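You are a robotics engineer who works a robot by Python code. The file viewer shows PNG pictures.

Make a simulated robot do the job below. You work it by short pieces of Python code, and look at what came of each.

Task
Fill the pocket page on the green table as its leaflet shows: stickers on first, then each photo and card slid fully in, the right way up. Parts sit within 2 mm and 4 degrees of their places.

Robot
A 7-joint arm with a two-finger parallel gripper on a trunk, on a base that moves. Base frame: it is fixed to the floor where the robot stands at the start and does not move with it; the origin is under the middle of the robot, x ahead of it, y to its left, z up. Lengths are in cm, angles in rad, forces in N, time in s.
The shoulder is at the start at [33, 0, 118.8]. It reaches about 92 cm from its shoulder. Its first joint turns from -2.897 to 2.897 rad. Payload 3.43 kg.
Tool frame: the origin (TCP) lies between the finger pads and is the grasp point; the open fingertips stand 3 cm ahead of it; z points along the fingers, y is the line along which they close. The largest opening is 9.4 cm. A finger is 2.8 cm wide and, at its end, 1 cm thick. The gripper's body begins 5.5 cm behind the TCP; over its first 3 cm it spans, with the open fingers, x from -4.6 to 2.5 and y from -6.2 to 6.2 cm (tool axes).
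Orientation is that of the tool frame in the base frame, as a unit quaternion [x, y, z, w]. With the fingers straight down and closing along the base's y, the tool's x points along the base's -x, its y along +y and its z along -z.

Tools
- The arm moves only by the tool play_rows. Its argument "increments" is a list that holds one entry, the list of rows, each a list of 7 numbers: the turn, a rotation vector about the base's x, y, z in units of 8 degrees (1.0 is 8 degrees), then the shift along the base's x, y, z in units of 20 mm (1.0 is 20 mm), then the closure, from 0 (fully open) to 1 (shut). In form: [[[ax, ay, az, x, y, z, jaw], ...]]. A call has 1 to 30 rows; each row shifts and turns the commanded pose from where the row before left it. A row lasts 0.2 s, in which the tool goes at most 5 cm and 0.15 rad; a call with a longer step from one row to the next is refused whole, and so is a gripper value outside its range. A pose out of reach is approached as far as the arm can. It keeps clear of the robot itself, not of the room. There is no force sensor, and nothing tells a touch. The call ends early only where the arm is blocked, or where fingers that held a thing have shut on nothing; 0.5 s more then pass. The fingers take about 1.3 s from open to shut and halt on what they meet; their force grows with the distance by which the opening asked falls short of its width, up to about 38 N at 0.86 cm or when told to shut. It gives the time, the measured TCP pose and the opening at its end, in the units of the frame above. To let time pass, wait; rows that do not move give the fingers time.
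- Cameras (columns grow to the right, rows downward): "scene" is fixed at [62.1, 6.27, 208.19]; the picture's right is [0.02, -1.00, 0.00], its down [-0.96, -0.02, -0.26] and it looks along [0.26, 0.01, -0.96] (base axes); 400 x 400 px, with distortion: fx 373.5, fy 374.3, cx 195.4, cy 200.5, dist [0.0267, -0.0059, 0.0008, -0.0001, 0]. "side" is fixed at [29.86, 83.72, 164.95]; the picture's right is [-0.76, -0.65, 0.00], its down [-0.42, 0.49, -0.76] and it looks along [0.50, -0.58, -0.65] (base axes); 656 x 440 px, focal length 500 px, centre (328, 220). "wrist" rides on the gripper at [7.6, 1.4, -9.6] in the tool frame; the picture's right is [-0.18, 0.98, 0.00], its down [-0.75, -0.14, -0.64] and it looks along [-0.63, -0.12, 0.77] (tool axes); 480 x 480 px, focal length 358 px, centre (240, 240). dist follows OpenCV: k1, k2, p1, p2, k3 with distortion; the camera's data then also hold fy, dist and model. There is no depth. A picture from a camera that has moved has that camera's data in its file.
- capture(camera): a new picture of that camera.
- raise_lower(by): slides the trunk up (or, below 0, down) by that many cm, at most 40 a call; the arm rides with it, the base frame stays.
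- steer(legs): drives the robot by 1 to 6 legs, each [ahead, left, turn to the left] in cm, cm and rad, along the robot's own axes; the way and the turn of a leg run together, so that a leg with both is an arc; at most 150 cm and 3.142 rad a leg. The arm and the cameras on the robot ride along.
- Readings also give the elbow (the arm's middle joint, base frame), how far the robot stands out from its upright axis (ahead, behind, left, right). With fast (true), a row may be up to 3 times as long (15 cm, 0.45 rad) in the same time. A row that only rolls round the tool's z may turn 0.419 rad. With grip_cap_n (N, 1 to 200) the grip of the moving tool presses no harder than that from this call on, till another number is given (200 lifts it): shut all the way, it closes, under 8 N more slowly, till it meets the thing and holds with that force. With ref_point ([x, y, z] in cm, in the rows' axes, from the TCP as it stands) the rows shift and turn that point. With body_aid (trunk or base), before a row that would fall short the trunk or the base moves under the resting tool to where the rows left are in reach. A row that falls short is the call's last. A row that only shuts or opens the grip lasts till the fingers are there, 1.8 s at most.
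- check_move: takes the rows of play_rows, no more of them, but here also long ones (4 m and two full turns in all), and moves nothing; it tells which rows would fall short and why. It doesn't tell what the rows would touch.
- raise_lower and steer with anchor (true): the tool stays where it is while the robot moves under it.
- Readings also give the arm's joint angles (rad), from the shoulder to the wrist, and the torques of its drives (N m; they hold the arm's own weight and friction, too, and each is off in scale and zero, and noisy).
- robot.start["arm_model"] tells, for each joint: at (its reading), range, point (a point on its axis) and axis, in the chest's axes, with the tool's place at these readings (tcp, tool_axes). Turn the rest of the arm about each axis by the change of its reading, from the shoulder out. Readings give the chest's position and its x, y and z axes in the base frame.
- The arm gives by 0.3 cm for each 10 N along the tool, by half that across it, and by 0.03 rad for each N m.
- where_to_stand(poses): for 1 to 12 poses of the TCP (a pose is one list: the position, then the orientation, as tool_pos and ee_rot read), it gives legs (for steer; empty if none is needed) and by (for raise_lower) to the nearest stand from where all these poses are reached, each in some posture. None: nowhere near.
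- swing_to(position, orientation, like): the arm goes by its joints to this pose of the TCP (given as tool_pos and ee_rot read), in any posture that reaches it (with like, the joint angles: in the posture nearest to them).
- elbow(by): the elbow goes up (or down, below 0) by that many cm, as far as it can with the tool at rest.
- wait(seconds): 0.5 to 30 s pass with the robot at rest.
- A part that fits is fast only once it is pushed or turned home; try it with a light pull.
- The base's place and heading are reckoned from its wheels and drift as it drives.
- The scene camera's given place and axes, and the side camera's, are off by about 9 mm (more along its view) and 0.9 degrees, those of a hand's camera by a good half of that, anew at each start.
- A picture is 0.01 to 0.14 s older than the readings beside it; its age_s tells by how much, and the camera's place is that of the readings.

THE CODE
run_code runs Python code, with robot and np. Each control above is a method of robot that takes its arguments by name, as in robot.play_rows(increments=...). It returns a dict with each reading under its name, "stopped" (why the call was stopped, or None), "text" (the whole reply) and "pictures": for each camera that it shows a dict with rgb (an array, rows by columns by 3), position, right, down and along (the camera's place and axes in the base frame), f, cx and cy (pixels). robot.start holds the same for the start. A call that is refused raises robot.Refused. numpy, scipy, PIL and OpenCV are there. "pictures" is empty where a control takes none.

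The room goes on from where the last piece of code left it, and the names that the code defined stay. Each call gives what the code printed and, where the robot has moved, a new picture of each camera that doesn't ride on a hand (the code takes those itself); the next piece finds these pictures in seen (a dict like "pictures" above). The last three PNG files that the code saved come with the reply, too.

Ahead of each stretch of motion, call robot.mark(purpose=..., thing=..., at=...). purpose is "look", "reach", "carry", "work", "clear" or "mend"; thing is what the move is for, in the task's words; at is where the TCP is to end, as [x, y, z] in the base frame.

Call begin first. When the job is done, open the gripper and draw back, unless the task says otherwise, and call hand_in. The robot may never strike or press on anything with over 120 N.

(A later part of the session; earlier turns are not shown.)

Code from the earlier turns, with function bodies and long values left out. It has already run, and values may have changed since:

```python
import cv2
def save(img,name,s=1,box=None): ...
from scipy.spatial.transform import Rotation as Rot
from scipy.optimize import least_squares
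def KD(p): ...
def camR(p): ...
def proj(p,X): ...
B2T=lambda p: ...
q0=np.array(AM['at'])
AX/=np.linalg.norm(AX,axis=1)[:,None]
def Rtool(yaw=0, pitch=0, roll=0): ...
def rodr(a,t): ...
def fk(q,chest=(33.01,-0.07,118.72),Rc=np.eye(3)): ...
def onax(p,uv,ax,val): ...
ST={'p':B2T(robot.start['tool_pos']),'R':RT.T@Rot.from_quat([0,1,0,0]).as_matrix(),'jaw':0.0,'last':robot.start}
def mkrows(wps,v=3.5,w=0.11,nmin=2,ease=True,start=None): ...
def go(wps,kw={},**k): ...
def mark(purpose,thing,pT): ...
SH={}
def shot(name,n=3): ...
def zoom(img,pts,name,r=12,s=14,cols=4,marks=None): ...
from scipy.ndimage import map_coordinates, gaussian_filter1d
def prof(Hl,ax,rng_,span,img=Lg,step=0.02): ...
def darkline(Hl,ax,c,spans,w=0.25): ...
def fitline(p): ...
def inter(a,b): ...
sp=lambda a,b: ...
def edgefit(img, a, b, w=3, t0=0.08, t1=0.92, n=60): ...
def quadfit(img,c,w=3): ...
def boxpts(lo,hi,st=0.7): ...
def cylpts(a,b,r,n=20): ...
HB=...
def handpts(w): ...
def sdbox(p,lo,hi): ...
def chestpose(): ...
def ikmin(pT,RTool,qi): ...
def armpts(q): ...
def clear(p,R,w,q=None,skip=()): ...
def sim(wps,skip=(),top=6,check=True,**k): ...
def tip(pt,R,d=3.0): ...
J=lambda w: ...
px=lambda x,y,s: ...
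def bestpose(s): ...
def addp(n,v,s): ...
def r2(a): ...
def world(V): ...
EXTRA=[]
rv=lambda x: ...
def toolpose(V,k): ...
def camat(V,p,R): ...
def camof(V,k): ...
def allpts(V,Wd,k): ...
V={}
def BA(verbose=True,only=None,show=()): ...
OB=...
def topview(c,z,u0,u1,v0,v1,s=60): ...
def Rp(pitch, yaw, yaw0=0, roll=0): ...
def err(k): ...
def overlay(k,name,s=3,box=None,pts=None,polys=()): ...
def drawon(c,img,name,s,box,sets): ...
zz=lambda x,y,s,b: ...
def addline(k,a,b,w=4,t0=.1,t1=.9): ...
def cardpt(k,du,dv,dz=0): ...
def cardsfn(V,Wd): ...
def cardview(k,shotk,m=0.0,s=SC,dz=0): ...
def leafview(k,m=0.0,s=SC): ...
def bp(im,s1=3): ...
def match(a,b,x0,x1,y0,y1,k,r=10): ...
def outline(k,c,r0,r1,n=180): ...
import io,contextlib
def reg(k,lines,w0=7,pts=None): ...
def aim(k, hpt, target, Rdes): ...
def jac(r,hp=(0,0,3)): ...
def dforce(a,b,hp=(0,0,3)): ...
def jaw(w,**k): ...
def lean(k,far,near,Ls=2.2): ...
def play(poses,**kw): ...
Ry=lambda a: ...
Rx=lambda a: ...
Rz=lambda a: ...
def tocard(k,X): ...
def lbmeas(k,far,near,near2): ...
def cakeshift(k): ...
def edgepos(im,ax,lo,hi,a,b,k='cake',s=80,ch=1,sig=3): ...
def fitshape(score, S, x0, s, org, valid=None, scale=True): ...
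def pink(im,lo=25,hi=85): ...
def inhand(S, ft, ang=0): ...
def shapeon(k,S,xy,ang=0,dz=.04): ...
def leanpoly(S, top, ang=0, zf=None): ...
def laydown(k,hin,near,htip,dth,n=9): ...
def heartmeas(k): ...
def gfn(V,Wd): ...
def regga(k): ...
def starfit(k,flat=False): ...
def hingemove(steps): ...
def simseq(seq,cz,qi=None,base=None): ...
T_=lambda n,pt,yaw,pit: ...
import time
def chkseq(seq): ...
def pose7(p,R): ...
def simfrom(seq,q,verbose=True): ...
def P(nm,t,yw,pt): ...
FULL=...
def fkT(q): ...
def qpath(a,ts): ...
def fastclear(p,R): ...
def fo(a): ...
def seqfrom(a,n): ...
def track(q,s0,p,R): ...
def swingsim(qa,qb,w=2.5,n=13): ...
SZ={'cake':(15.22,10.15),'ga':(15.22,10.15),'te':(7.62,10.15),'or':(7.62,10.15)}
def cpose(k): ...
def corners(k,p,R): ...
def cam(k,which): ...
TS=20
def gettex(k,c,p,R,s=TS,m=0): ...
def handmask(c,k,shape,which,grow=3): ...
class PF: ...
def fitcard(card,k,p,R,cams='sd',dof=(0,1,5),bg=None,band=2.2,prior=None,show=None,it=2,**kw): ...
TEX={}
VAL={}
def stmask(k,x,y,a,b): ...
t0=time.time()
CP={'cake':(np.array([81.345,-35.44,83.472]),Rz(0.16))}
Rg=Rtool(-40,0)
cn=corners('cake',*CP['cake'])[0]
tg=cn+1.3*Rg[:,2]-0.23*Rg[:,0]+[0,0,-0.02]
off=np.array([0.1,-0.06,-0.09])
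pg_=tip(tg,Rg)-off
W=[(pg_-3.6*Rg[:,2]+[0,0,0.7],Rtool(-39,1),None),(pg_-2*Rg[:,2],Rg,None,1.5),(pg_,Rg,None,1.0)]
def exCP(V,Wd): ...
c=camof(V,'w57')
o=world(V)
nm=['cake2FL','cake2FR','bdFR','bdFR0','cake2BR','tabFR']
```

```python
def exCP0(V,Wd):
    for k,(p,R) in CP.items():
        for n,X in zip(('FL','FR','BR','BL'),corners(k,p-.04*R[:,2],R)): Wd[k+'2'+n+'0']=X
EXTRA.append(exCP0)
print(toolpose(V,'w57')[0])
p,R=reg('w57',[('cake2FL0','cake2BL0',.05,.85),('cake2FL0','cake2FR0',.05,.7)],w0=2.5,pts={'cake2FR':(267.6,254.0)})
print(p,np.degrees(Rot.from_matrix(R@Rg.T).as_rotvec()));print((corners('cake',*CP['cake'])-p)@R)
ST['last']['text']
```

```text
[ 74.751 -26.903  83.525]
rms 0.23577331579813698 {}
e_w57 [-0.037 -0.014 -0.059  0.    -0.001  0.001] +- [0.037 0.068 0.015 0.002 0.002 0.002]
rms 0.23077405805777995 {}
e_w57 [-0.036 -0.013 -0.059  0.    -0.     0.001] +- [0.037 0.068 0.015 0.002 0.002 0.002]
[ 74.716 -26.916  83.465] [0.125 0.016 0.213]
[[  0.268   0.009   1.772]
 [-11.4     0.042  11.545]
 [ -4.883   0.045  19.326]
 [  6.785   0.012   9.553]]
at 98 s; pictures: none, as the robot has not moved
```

```python
r=jaw(0,grip_cap_n=12)
shot('w58',6);save(SH['w58']['w'],'w.png',2)
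fitcard('cake','w57',*CP['cake']);fitcard('cake','w58',*CP['cake']);fitcard('cake','w58',*CP['cake'],dof=range(6));
```

```text
t 100.1 stopped None meas [ 74.638 -26.9    83.53 ] err [-0.061 -0.033 -0.012] rot err deg [0.155 0.048 0.202] w 0.0
   q [1.539, 0.696, -2.18, 2.164, 2.169, 1.279, -0.129] tau [-0.08, 6.92, 5.16, 5.77, -1.0, -0.01, -0.1] chest [32.97, 0.03, 118.72] base [0.0, 0.2, 0.002]
cake w57 sd p [ 81.385 -35.414  83.472] rot [0.    0.    0.274] sd [0.003 0.004 0.007] blur [0.421 0.255 0.386 0.314] rms 4.0
cake w58 sd p [ 81.387 -35.427  83.472] rot [0.    0.    0.272] sd [0.003 0.004 0.007] blur [0.418 0.248 0.397 0.343] rms 3.9
cake w58 sd p [ 81.37  -35.394  83.565] rot [0.455 0.793 0.295] sd [0.003 0.006 0.008 0.011 0.017 0.007] blur [0.418 0.254 0.367 0.308] rms 3.8
at 100 s; pictures: scene, side, w.png
```

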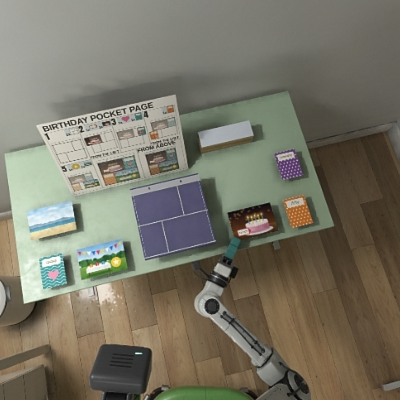

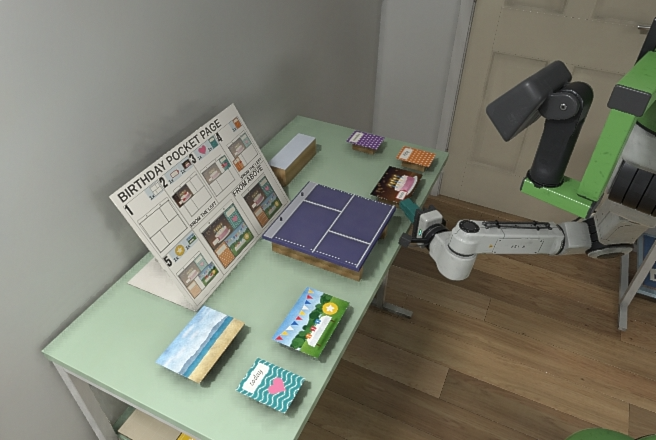

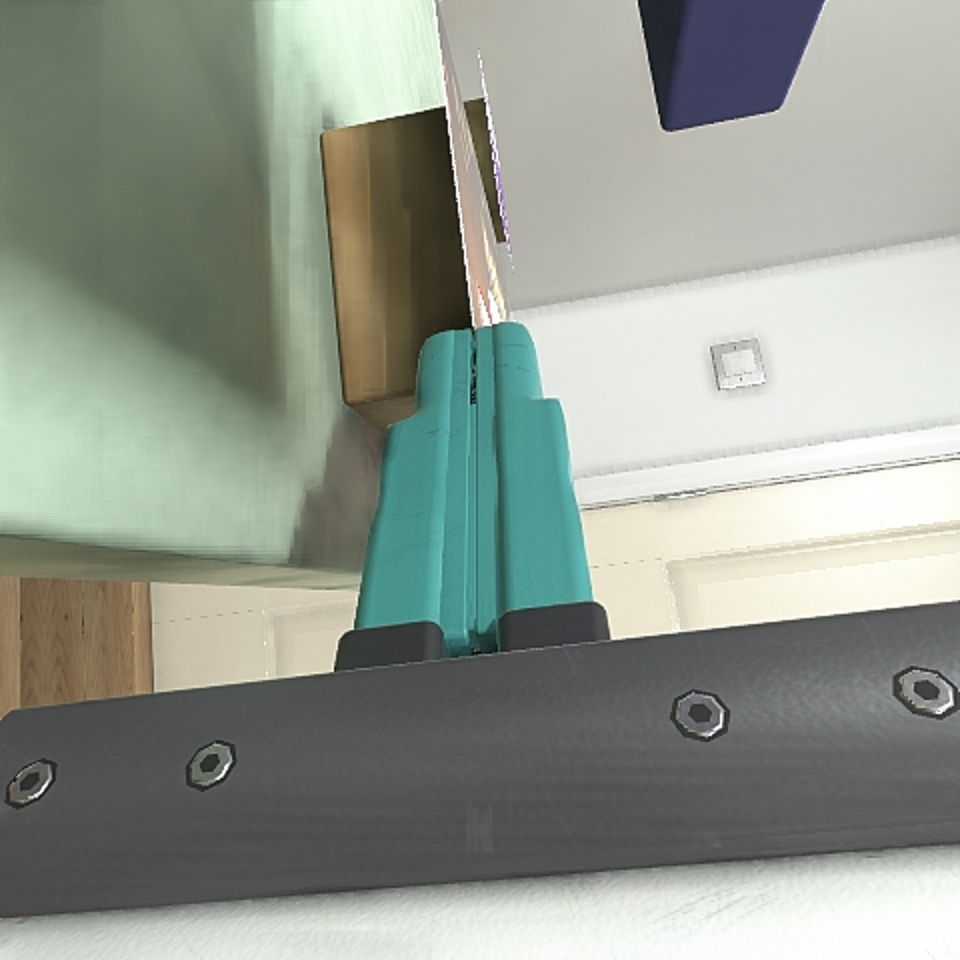

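```python
p,R=toolpose(V,'w57');IH={'cake':((CP['cake'][0]-p)@R,R.T@CP['cake'][1])}
mark('carry','cake photo',[86.7,6.0,88.0])
r=go([(ST['p']+[0,0,2.5],Rg,None,1.0)])
shot('w59',6);save(SH['w59']['w'],'w.png',2)
def held(card,k):
    p,R=toolpose(V,k);return p+R@IH[card][0],R@IH[card][1]
print(held('cake','w59')[0])
fitcard('cake','w59',*held('cake','w59'),dof=range(6),show='a.png');
c=camof(V,'w59');drawon(c,c['rgb'],'b.png',5,(180,0,300,200),[corners('cake',*held('cake','w59'))])
```

```text
t 101.3 stopped None meas [ 74.707 -26.878  86.01 ] err [ 0.008 -0.01  -0.032] rot err deg [0.106 0.203 0.202] w 0.0
   q [1.538, 0.709, -2.14, 2.229, 2.218, 1.293, -0.195] tau [0.03, 7.29, 5.01, 6.0, -1.01, -0.14, -0.07] chest [32.97, 0.03, 118.71] base [0.0, 0.2, 0.002]
[ 81.391 -35.436  86.024]
cake w59 sd p [ 81.368 -35.382  86.036] rot [0.444 1.689 0.217] sd [0.003 0.006 0.008 0.01  0.018 0.007] blur [0.418 0.276 0.343 0.17 ] rms 4.6
at 101 s; pictures: scene, side, w.png, a.png, b.png
```

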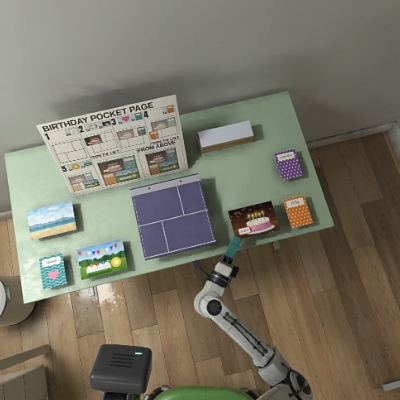

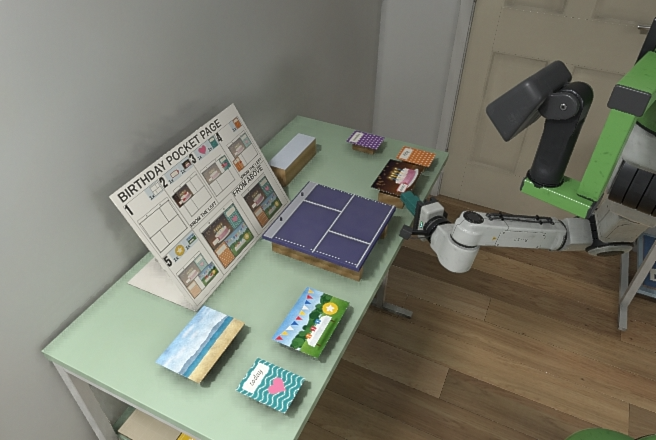

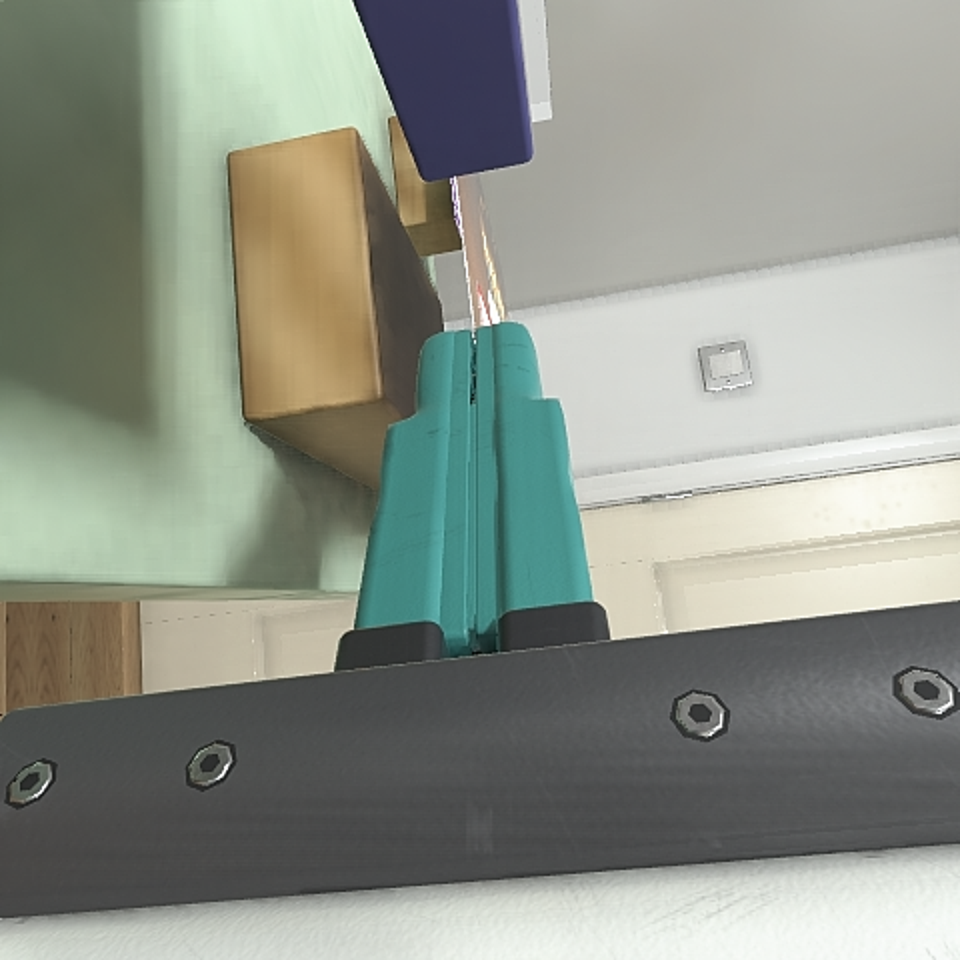

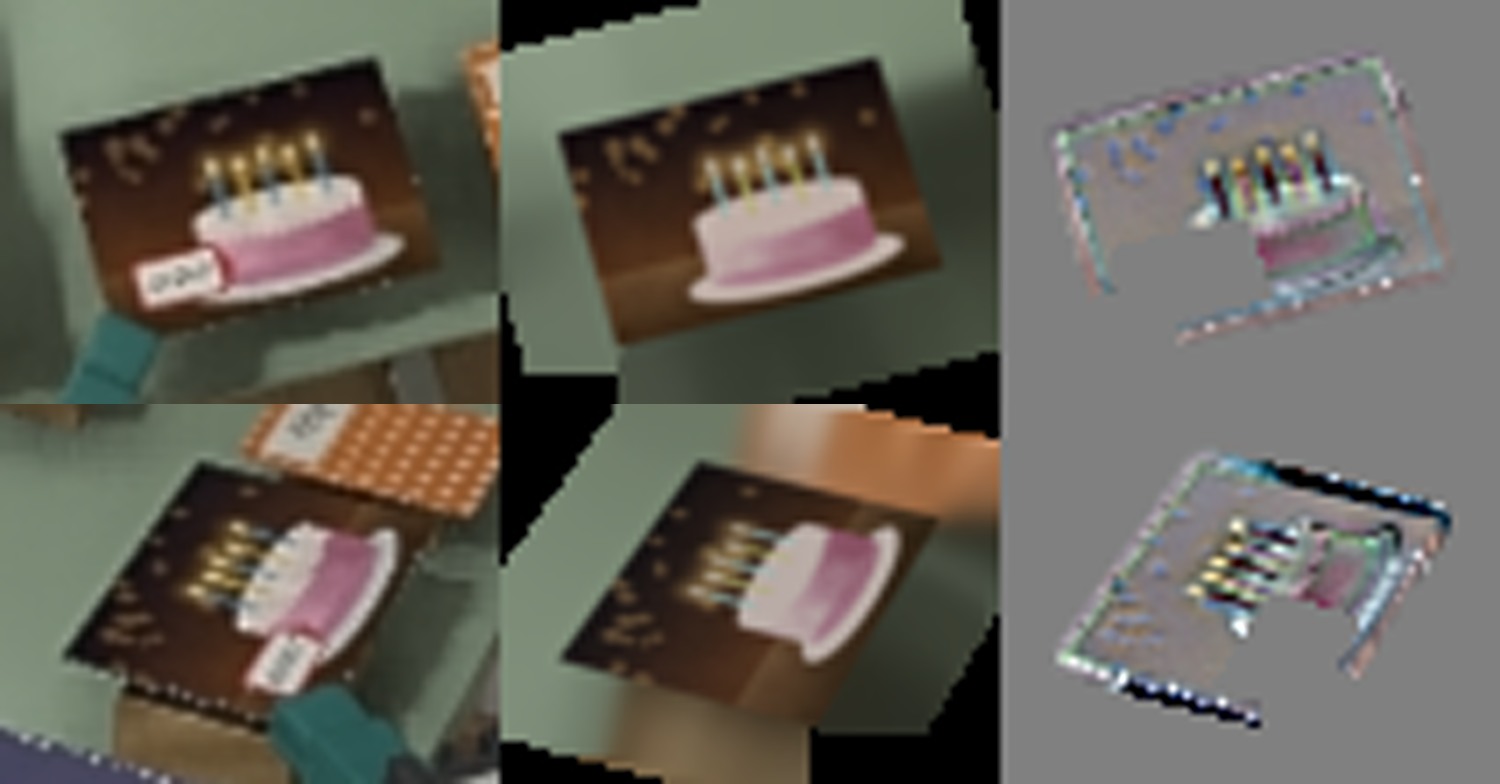

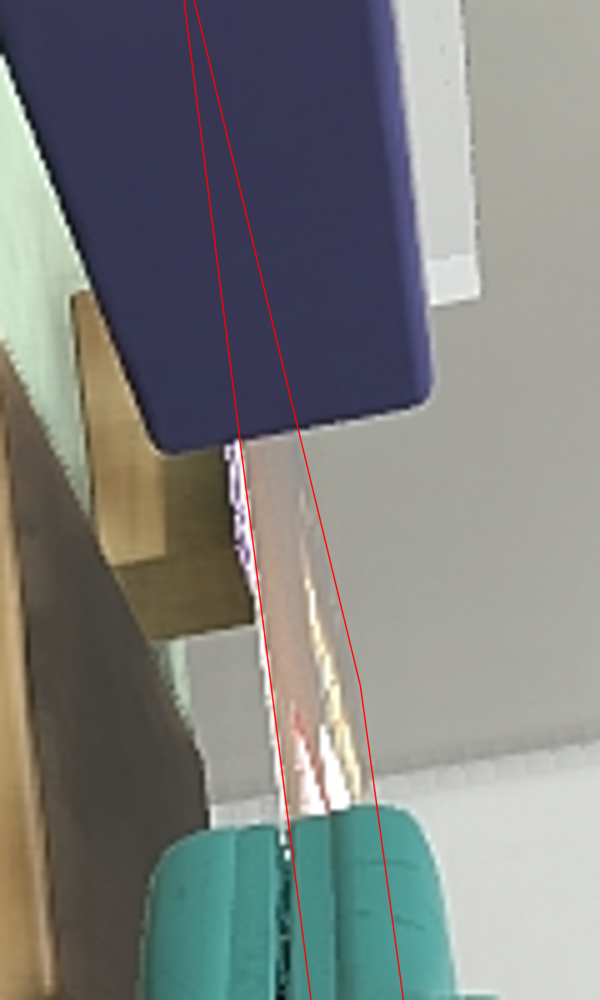

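```python
c=camof(V,'w59');o=world(V)
overlay('w59','a.png',9,(200,0,300,100))
print(c['position'])
for nm,uv,u in [('board top',(263,50),76.85),('seam top',(275,50),77.35),('seam top',(272.7,2),77.35),('board top',(259,2),76.85),('seam end',(275,59),77.35),('board bottom',(195,45),76.85)]: print(nm,onax(c,uv,0,u))
p,R=reg('w55',[('pgML','pgT3',.1,.5),('bdFL0','bdBL0',.75,.95)],w0=2.5) if False else toolpose(V,'w55')
c=camof(V,'w55')
t=topview(c,87.68,86,102,-4,4,80);save(np.rot90(t,-1),'b.png')
overlay('w55','c.png',6,(295,110,480,320))
```

```text
[ 72.464 -14.585  87.357]
board top [ 76.85  -20.267  87.492]
seam top [ 77.35  -20.984  87.742]
seam top [ 77.35  -19.818  87.754]
board top [ 76.85  -19.229  87.512]
seam end [ 77.35  -21.252  87.73 ]
board bottom [ 76.85  -19.812  86.371]
at 101 s; pictures: a.png, b.png, c.png
```

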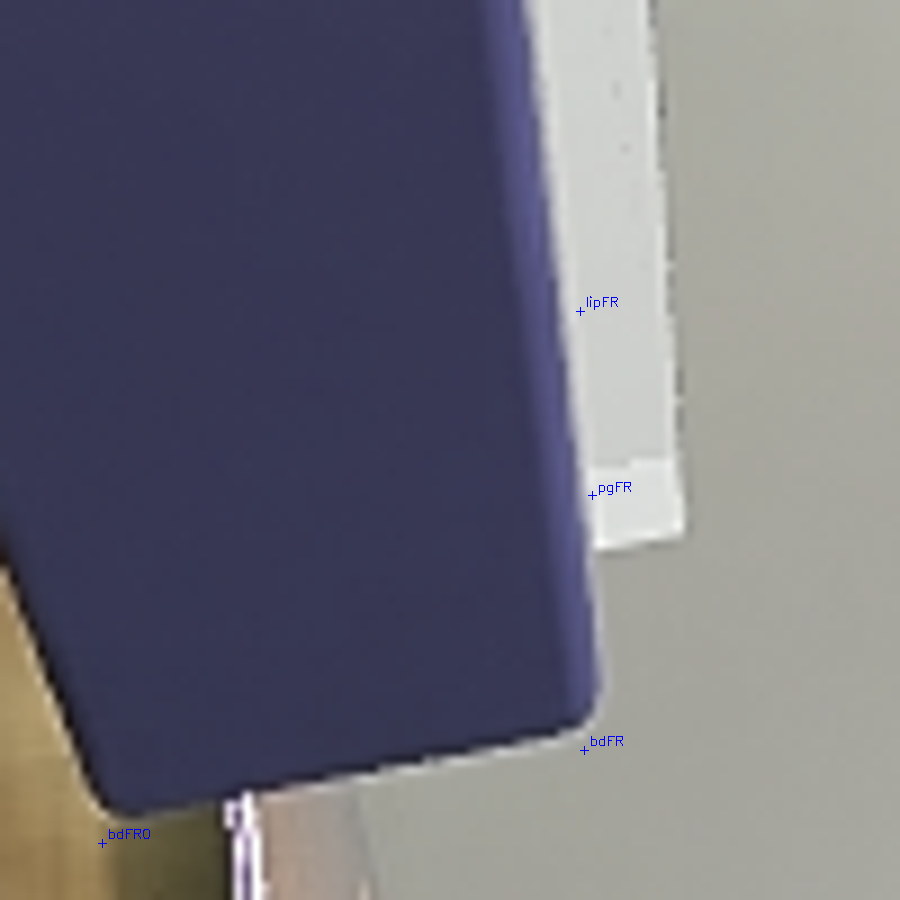

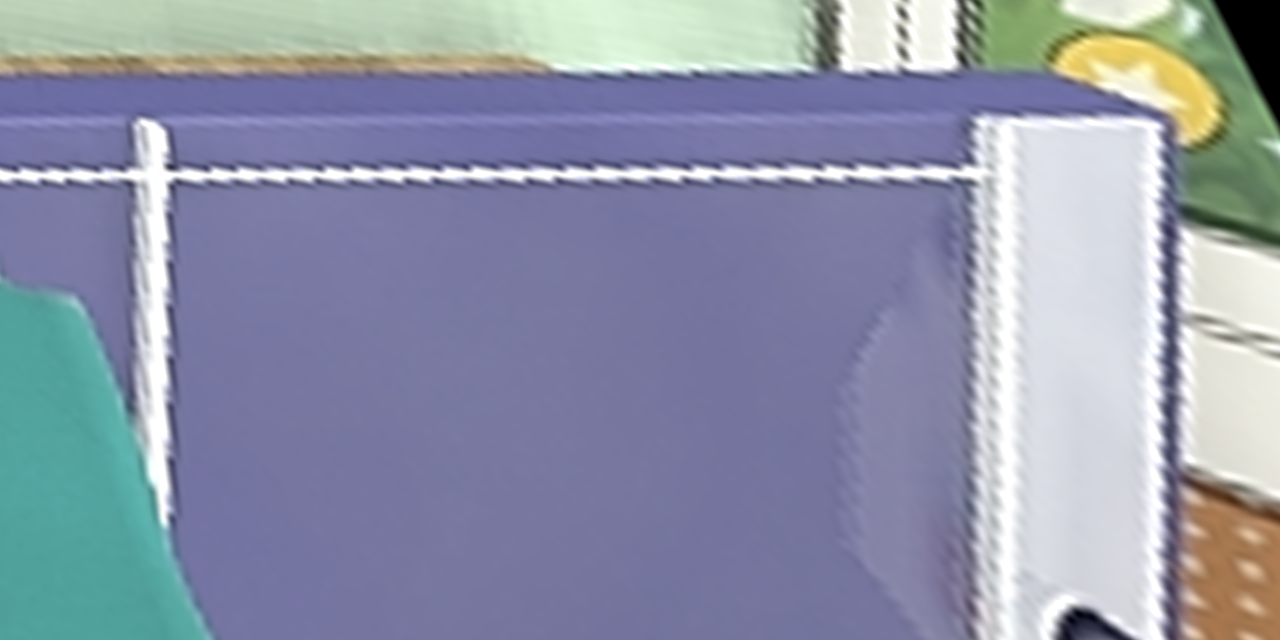

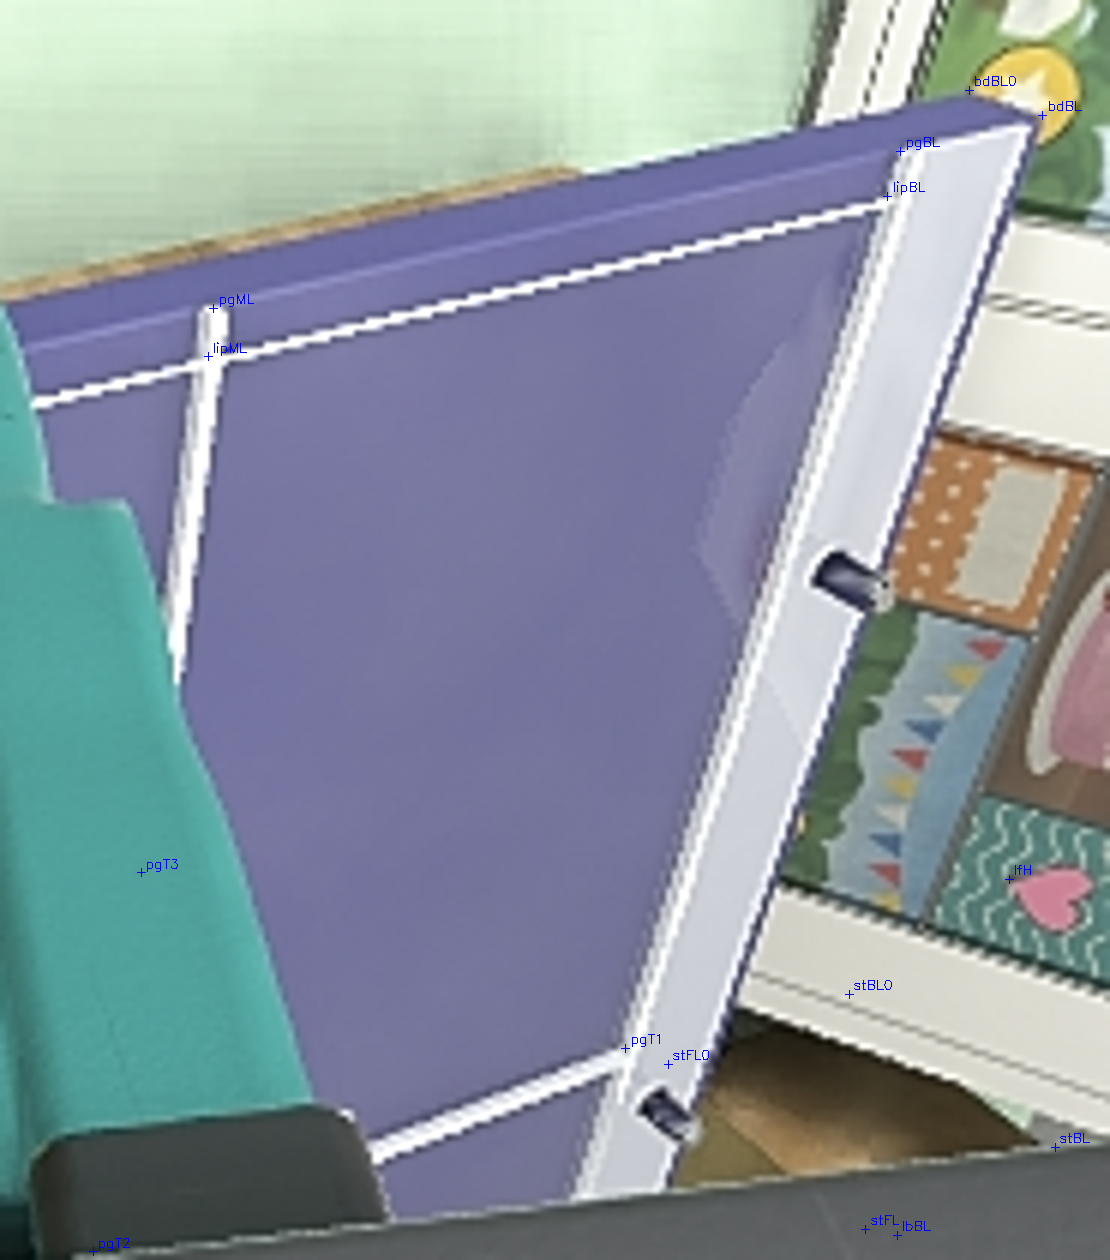

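```python
PY=np.degrees(V['pg'][2]);ZB=87.45
def lane(row,s,d,z=0): # row +1 back/-1 front; s +1 left/-1 right; d = distance inside the board's edge
    return np.r_[V['pg'][:2]+r2(V['pg'][2])@[row*5.29,s*(11.806-d)],ZB+z]
def toolfor(card,s,lead,Rc,ih=None):
    t,Q=ih or IH[card];pc=lead+s*SZ[card][0]/2*Rc[:,1];R=Rc@Q.T;return pc-R@t,R
def inpage(X): return np.c_[(np.atleast_2d(X)[:,:2]-V['pg'][:2])@r2(V['pg'][2]),np.atleast_2d(X)[:,2]-ZB]
def cardclear(card,wps,skip=(),**k):
    rows,pp,RR=mkrows(wps,**k);w,h=SZ[card];G=boxpts([-h/2,-w/2,-.05],[h/2,w/2,0],1.0)@IH[card][1].T+IH[card][0];best={}
    for i in range(len(rows)):
        X=G@RR[i].as_matrix().T+pp[i]
        for o_,(lo,hi) in OB.items(): best.setdefault(o_,[]).append(round(float(sdbox(X,lo,hi).min()),1))
    for o_,v in best.items():
        if min(v)<3: print('  card',o_,v)
OB['cake']=([77.45,-41.1,80],[84.8,-29.7,83.45])
Rc=Rz(PY)@Rx(5);p1,R1=toolfor('cake',1,lane(1,1,0.0,0.9),Rc);print(p1)
W=[(ST['p']+[-0.5,0.5,4.5],Rg,None,2.5),([74,-16,93],Rg,None),([77,4,94],Rg,None),(p1+[-1.5,-1.5,2.5],R1,None,3),(p1,R1,None,1.5)]
sim(W,v=4.2);cardclear('cake',W,v=4.2)
chkseq([('a',w[0],w[1]) for w in W]+FULL[5:13])
```

```text
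[86.594 18.494 89.751]
20 rows; end q [ 1.58 -0.65 -2.32  1.42  1.28  1.17 -0.27] ik err 0.0
   [(('rail', 'garden'), (1.53, 19)), (('body', 'garden'), (1.63, 19)), (('body', 'teal'), (2.34, 19)), (('rail', 'table'), (2.84, 0)), (('flo', 'cake'), (2.88, 0)), (('cam', 'board'), (3.04, 0))]
20 rows: every row is in reach
  card board [6.5, 6.5, 6.7, 5.2, 5.1, 5.5, 5.8, 6.0, 6.2, 6.4, 6.4, 6.1, 5.7, 5.1, 4.5, 3.8, 3.1, 2.2, 1.2, 0.7]
every row is in reach
at 101 s; pictures: scene, side
```

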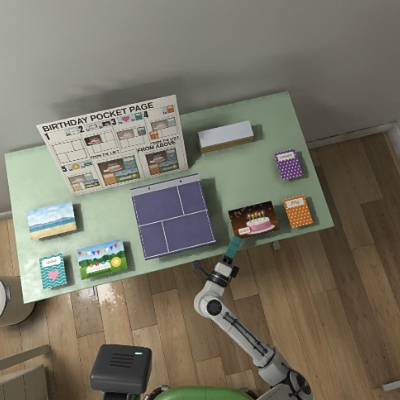

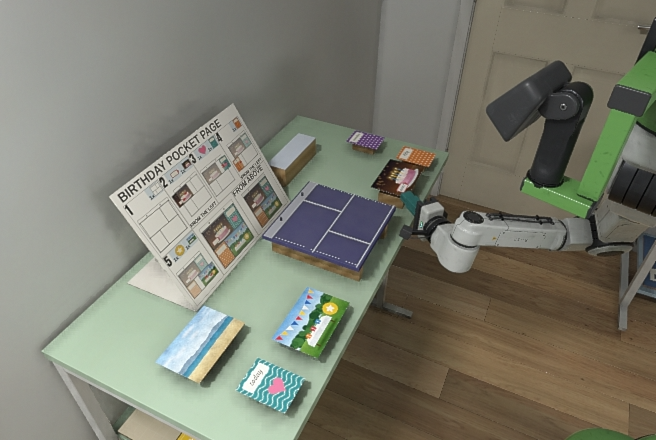

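```python
r=go(W,v=4.2)
shot('w60',6);save(SH['w60']['w'],'w.png',2);save(SH['w60']['d'],'d.png',4,(170,160,420,420))
print(inpage(corners('cake',*held('cake','w60'))))
for cs in ('s','d'):
    f=fitcard('cake','w60',*held('cake','w60'),cams=cs,bg='w59');print(inpage(corners('cake',*f)))
f=fitcard('cake','w60',*held('cake','w60'),dof=(0,1,2,5),bg='w59',show='a.png');print(inpage(corners('cake',*f)))
```

```text
t 105.7 stopped None meas [86.683 18.614 89.73 ] err [ 0.088  0.12  -0.021] rot err deg [-0.175  0.17  -0.032] w 0.0
   q [1.497, -0.731, -2.136, 1.401, 1.147, 1.075, -0.229] tau [-0.5, -18.57, -6.34, 6.07, -0.78, -0.43, -0.08] chest [32.97, 0.05, 118.69] base [0.0, 0.2, 0.002]
[[ 0.319 27.058  2.224]
 [ 0.318 11.892  0.934]
 [10.468 11.894  0.91 ]
 [10.469 27.059  2.201]]
cake w60 s p [93.296 10.047 89.017] rot [4.864 0.154 0.474] sd [0.003 0.003 0.006] blur [0.389 0.222] rms 4.2
[[ 0.246 26.985  2.224]
 [ 0.309 11.82   0.934]
 [10.458 11.864  0.91 ]
 [10.396 27.029  2.201]]
cake w60 d p [93.323 10.081 89.017] rot [4.864 0.145 0.258] sd [0.002 0.003 0.005] blur [0.41  0.303] rms 4.8
[[ 0.301 27.037  2.224]
 [ 0.306 11.872  0.934]
 [10.456 11.878  0.91 ]
 [10.451 27.043  2.201]]
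cake w60 sd p [93.321 10.058 88.997] rot [4.864 0.148 0.336] sd [0.002 0.003 0.004 0.004] blur [0.387 0.218 0.417 0.313] rms 4.6
[[ 0.289 27.008  2.204]
 [ 0.315 11.843  0.913]
 [10.465 11.862  0.89 ]
 [10.439 27.027  2.18 ]]
at 106 s; pictures: scene, side, w.png, d.png, a.png
```

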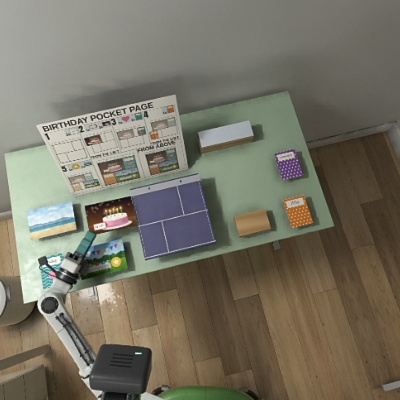

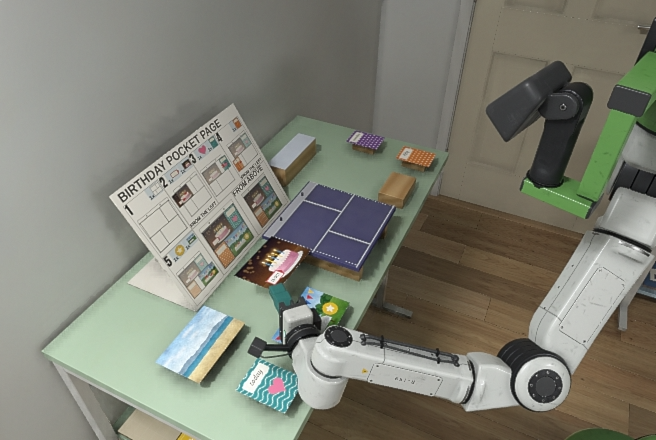

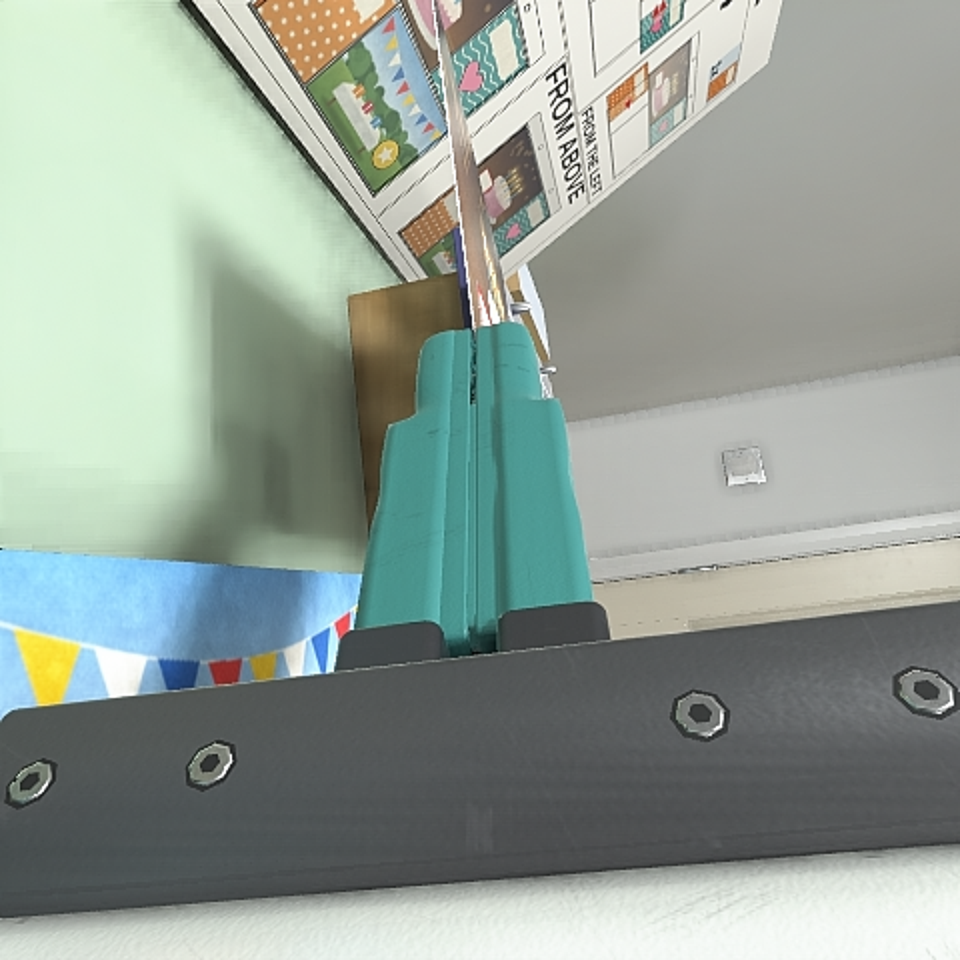

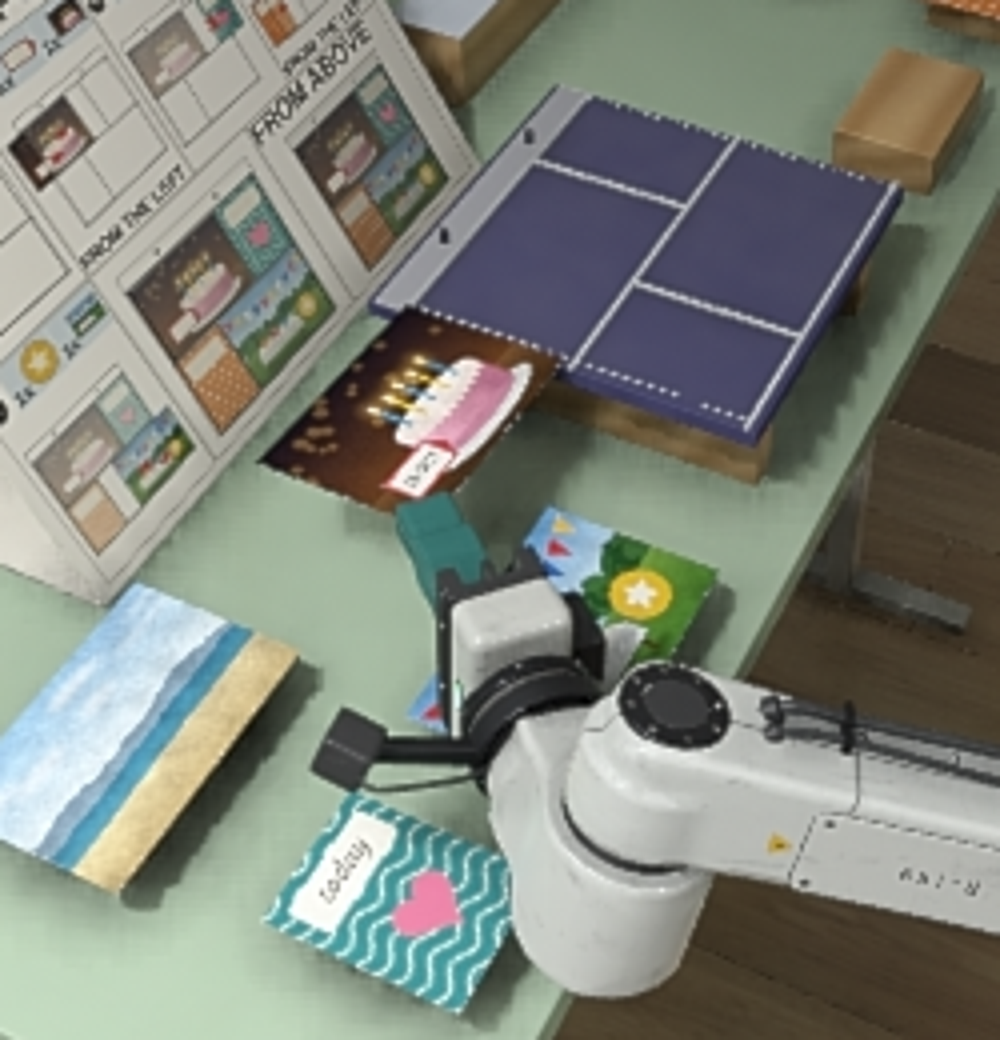

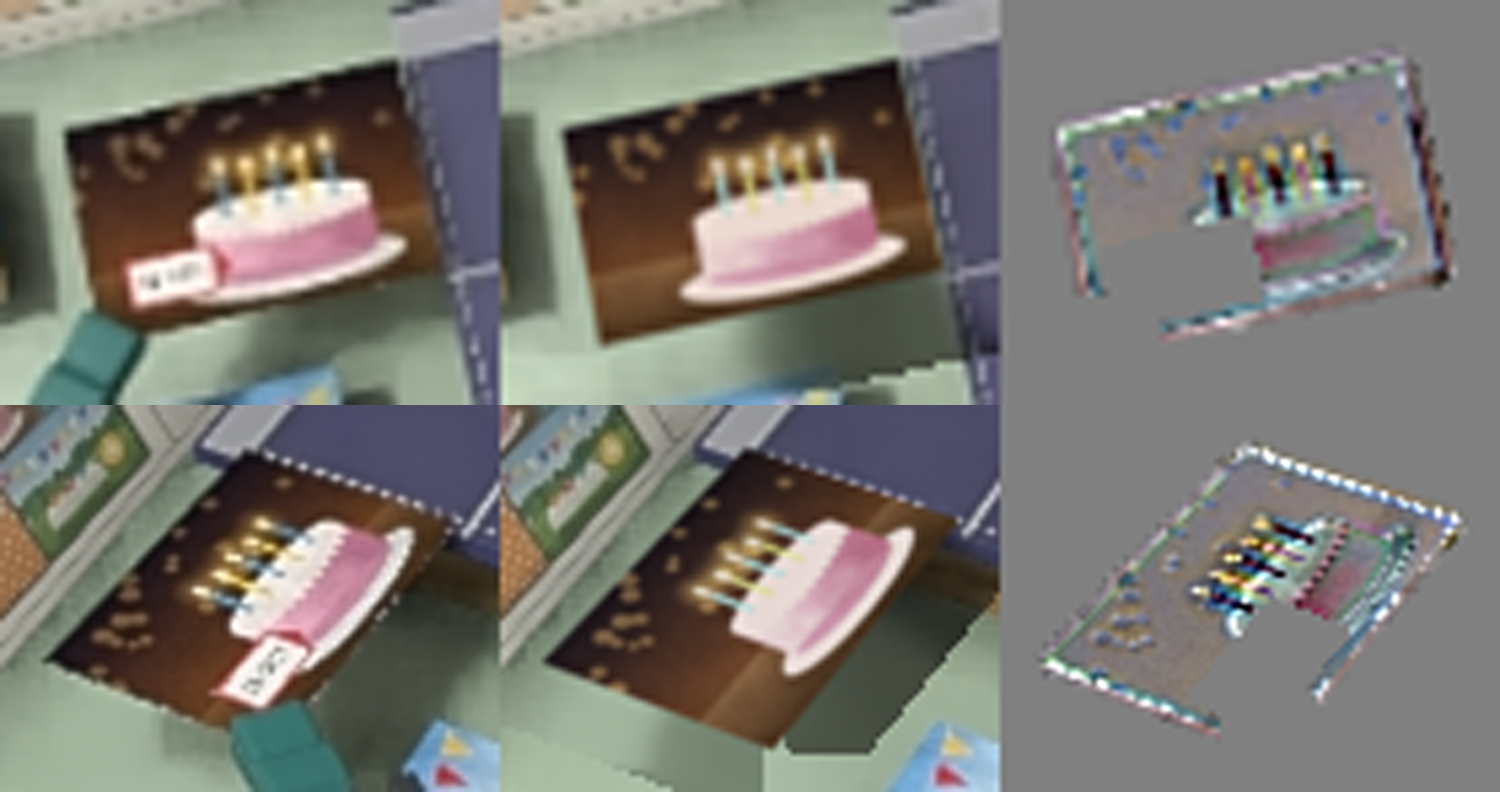

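```python
k='w60';p,R=toolpose(V,k);c=cam(k,'d');q=np.array(SH[k]['r']['joint angles'])
def rect(ax,val,a0,a1,b0,b1):
    o=[]
    for a,b in ((a0,b0),(a1,b0),(a1,b1),(a0,b1)):
        x=[a,b];x.insert(ax,val);o.append(x)
    return np.array(o,float)
sets=[rect(1,y,-2.0,2.0,-10.5,-5.5)@R.T+p for y in (-4.5,4.5)]
ch,Rcc=chestpose();_,_,pts=fk(q,ch,Rcc);Rj=Rcc.copy();axs=[]
for i in range(7): axs.append(Rj@AX[i]);Rj=Rj@rodr(AX[i],q[i]-q0[i])
pts=B2T(pts);axs=B2T(np.array(axs));wc=pts[5];o_=axs[5]*np.sign(axs[5][2]);e1=R[:,2];e2=np.cross(o_,e1);th=np.linspace(0,2*np.pi,40)[:,None];print(wc,o_)
for h in (-3.7,9.5): sets.append(wc+h*o_+4.1*(np.cos(th)*e1+np.sin(th)*e2))
drawon(c,c['rgb']*1.3,'a.png',7,(240,275,390,420),sets)
c=cam(k,'w');drawon(c,c['rgb'],'b.png',6,(190,0,300,200),[corners('cake',*held('cake',k)),np.array([lane(1,1,0)+[7.75,0,0],lane(1,1,0)+[7.75,0,-1.12],lane(1,1,0)+[-5,0,-1.12],lane(1,1,0)+[-5,0,0]])])
save(c['rgb'],'c.png',6,(190,0,300,200))
```

```text
[70.785 31.658 90.718] [-0.142 -0.257  0.956]
at 106 s; pictures: a.png, b.png, c.png
```

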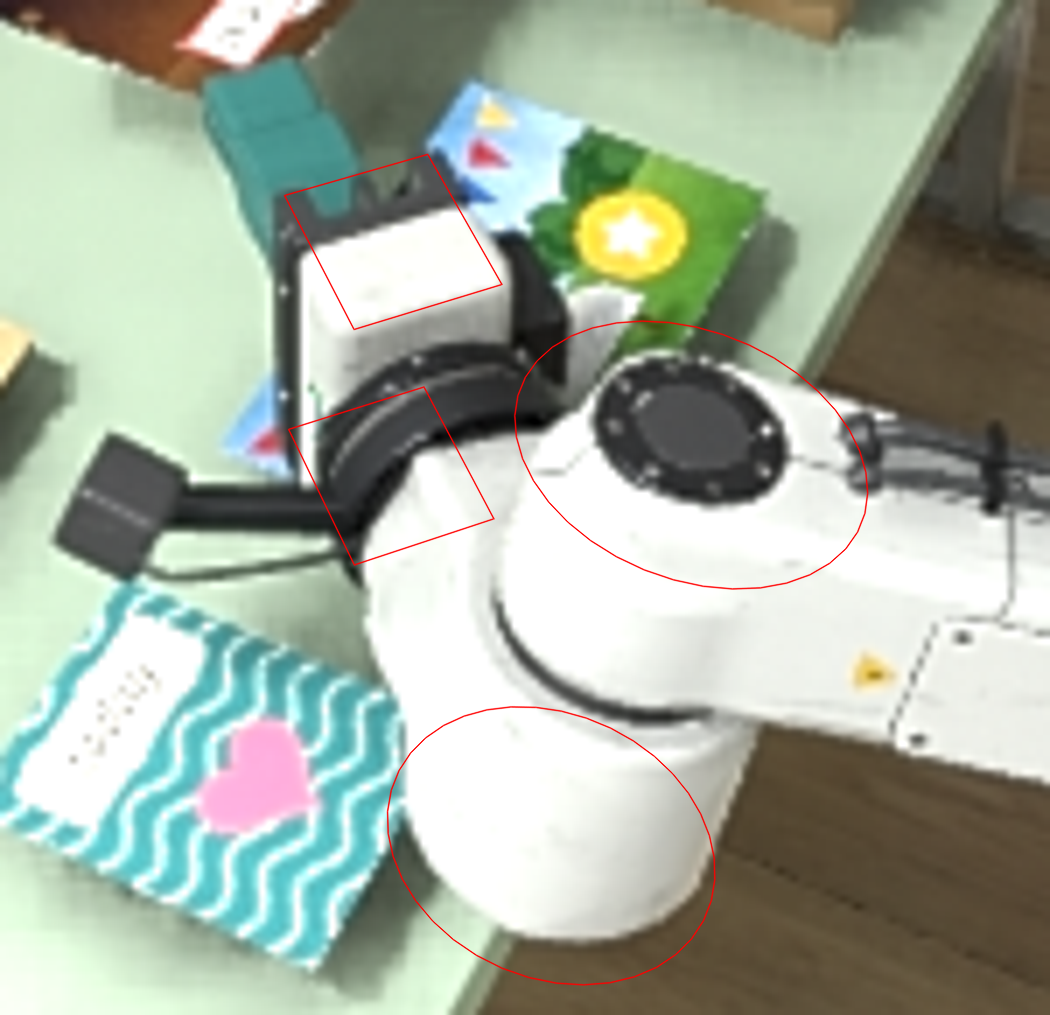

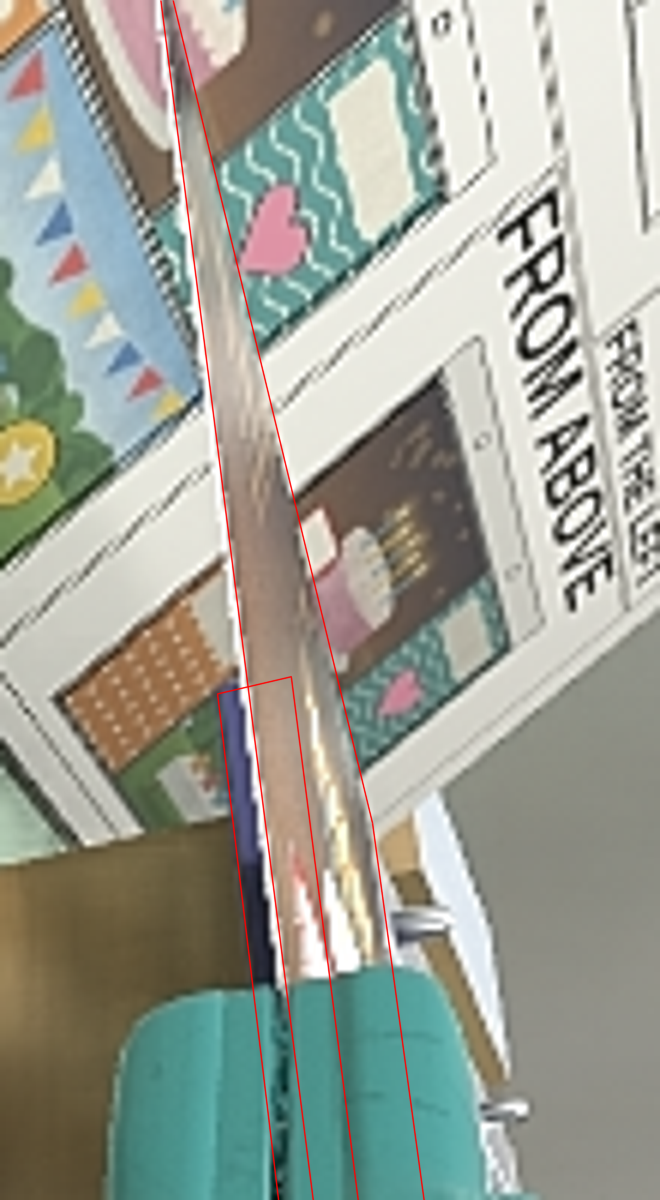

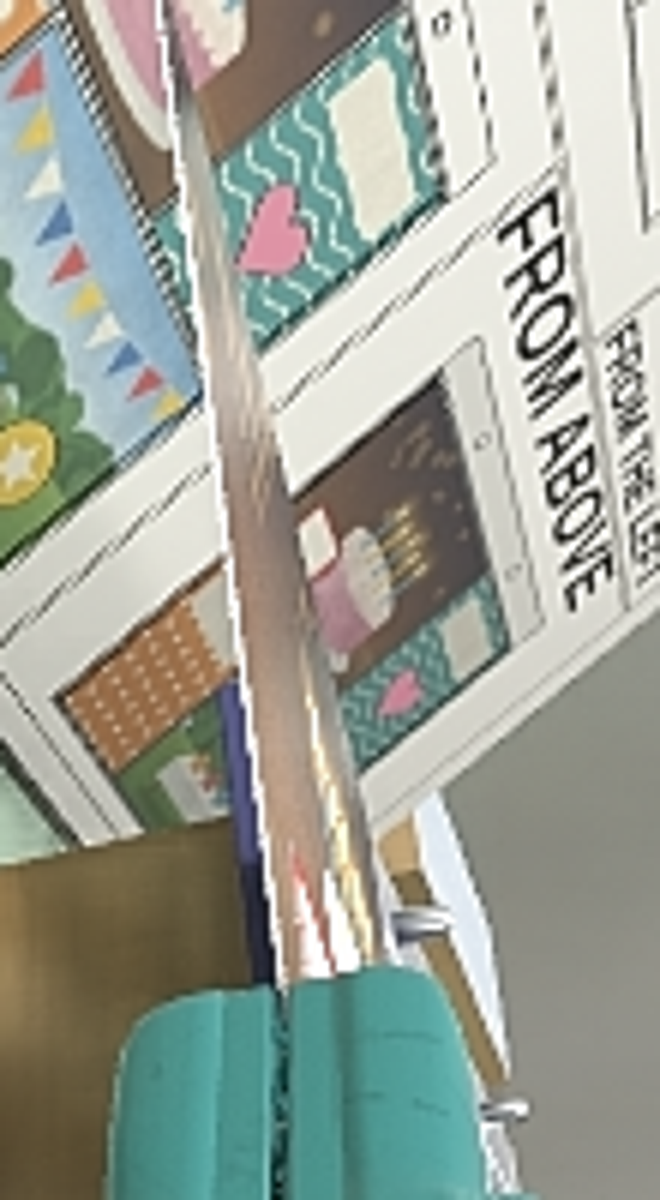

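```python
HB['rail']=boxpts([-2.2,-4.55,-7.5],[2.3,4.55,-5.5]);HB['body']=boxpts([-2.5,-4.55,-11],[2.5,4.55,-7.5])
def cmdfor(k,p,R,dp=(0,0,0),dyaw=0):
    pm,Rm=toolpose(V,k);pc,Rc_=SH[k]['cmd'];return p-(pm+dp-pc),(Rc_@(Rz(dyaw)@Rm).T)@R
DP=np.array([-0.025,-0.02,-0.02])
a=cmdfor('w60',*toolfor('cake',1,lane(1,1,0.15,0.35),Rc),DP);b=cmdfor('w60',*toolfor('cake',1,lane(1,1,0.22,-0.1),Rc),DP)
W=[(*a,None,0.4),(*b,None,0.25)];sim(W,check=False,ease=False)
r=go(W,kw=dict(grip_cap_n=8),ease=False)
def look(card,k,bg,cams=('s','d'),box=(190,0,300,200),dbox=(220,190,350,300),sbox=(75,175,175,250)):
    shot(k,6);h=held(card,k);print('held',np.round(inpage(corners(card,*h)),2).tolist())
    for cs in cams:
        with contextlib.redirect_stdout(io.StringIO()): f=fitcard(card,k,*h,cams=cs,bg=bg)
        print(cs,np.round(inpage(corners(card,*f)),2).tolist())
    c=cam(k,'w');drawon(c,c['rgb'],'b.png',1200/max(box[3]-box[1],box[2]-box[0]),box,[corners(card,*h)]);save(SH[k]['d'],'d.png',1100/(dbox[2]-dbox[0]),dbox);save(SH[k]['s'],'s.png',1100/(sbox[2]-sbox[0]),sbox)
look('cake','w61','w59')
```

```text
4 rows; end q [ 1.5  -0.72 -2.13  1.4   1.15  1.08 -0.21] ik err 0.0
   [(('rail', 'garden'), (0.9, 3)), (('body', 'garden'), (0.99, 3)), (('body', 'teal'), (1.94, 3)), (('flange', 'garden'), (2.17, 3)), (('flange', 'teal'), (2.35, 3)), (('wrist', 'teal'), (3.0, 3))]
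t 106.8 stopped None meas [86.59  18.349 88.82 ] err [0.073 0.145 0.048] rot err deg [-0.209  0.245  0.084] w 0.0
   q [1.496, -0.721, -2.128, 1.395, 1.147, 1.073, -0.209] tau [-0.17, -17.79, -5.86, 5.72, -0.54, -0.28, 0.06] chest [32.97, 0.05, 118.69] base [0.0, 0.2, 0.002]
held [[0.23, 26.75, 1.25], [0.25, 11.59, -0.06], [10.4, 11.6, -0.08], [10.38, 26.77, 1.23]]
s [[0.11, 26.69, 1.25], [0.2, 11.53, -0.06], [10.35, 11.59, -0.08], [10.26, 26.75, 1.23]]
d [[0.13, 26.52, 1.25], [0.29, 11.35, -0.06], [10.44, 11.46, -0.08], [10.28, 26.62, 1.23]]
at 107 s; pictures: scene, side, b.png, d.png, s.png
```

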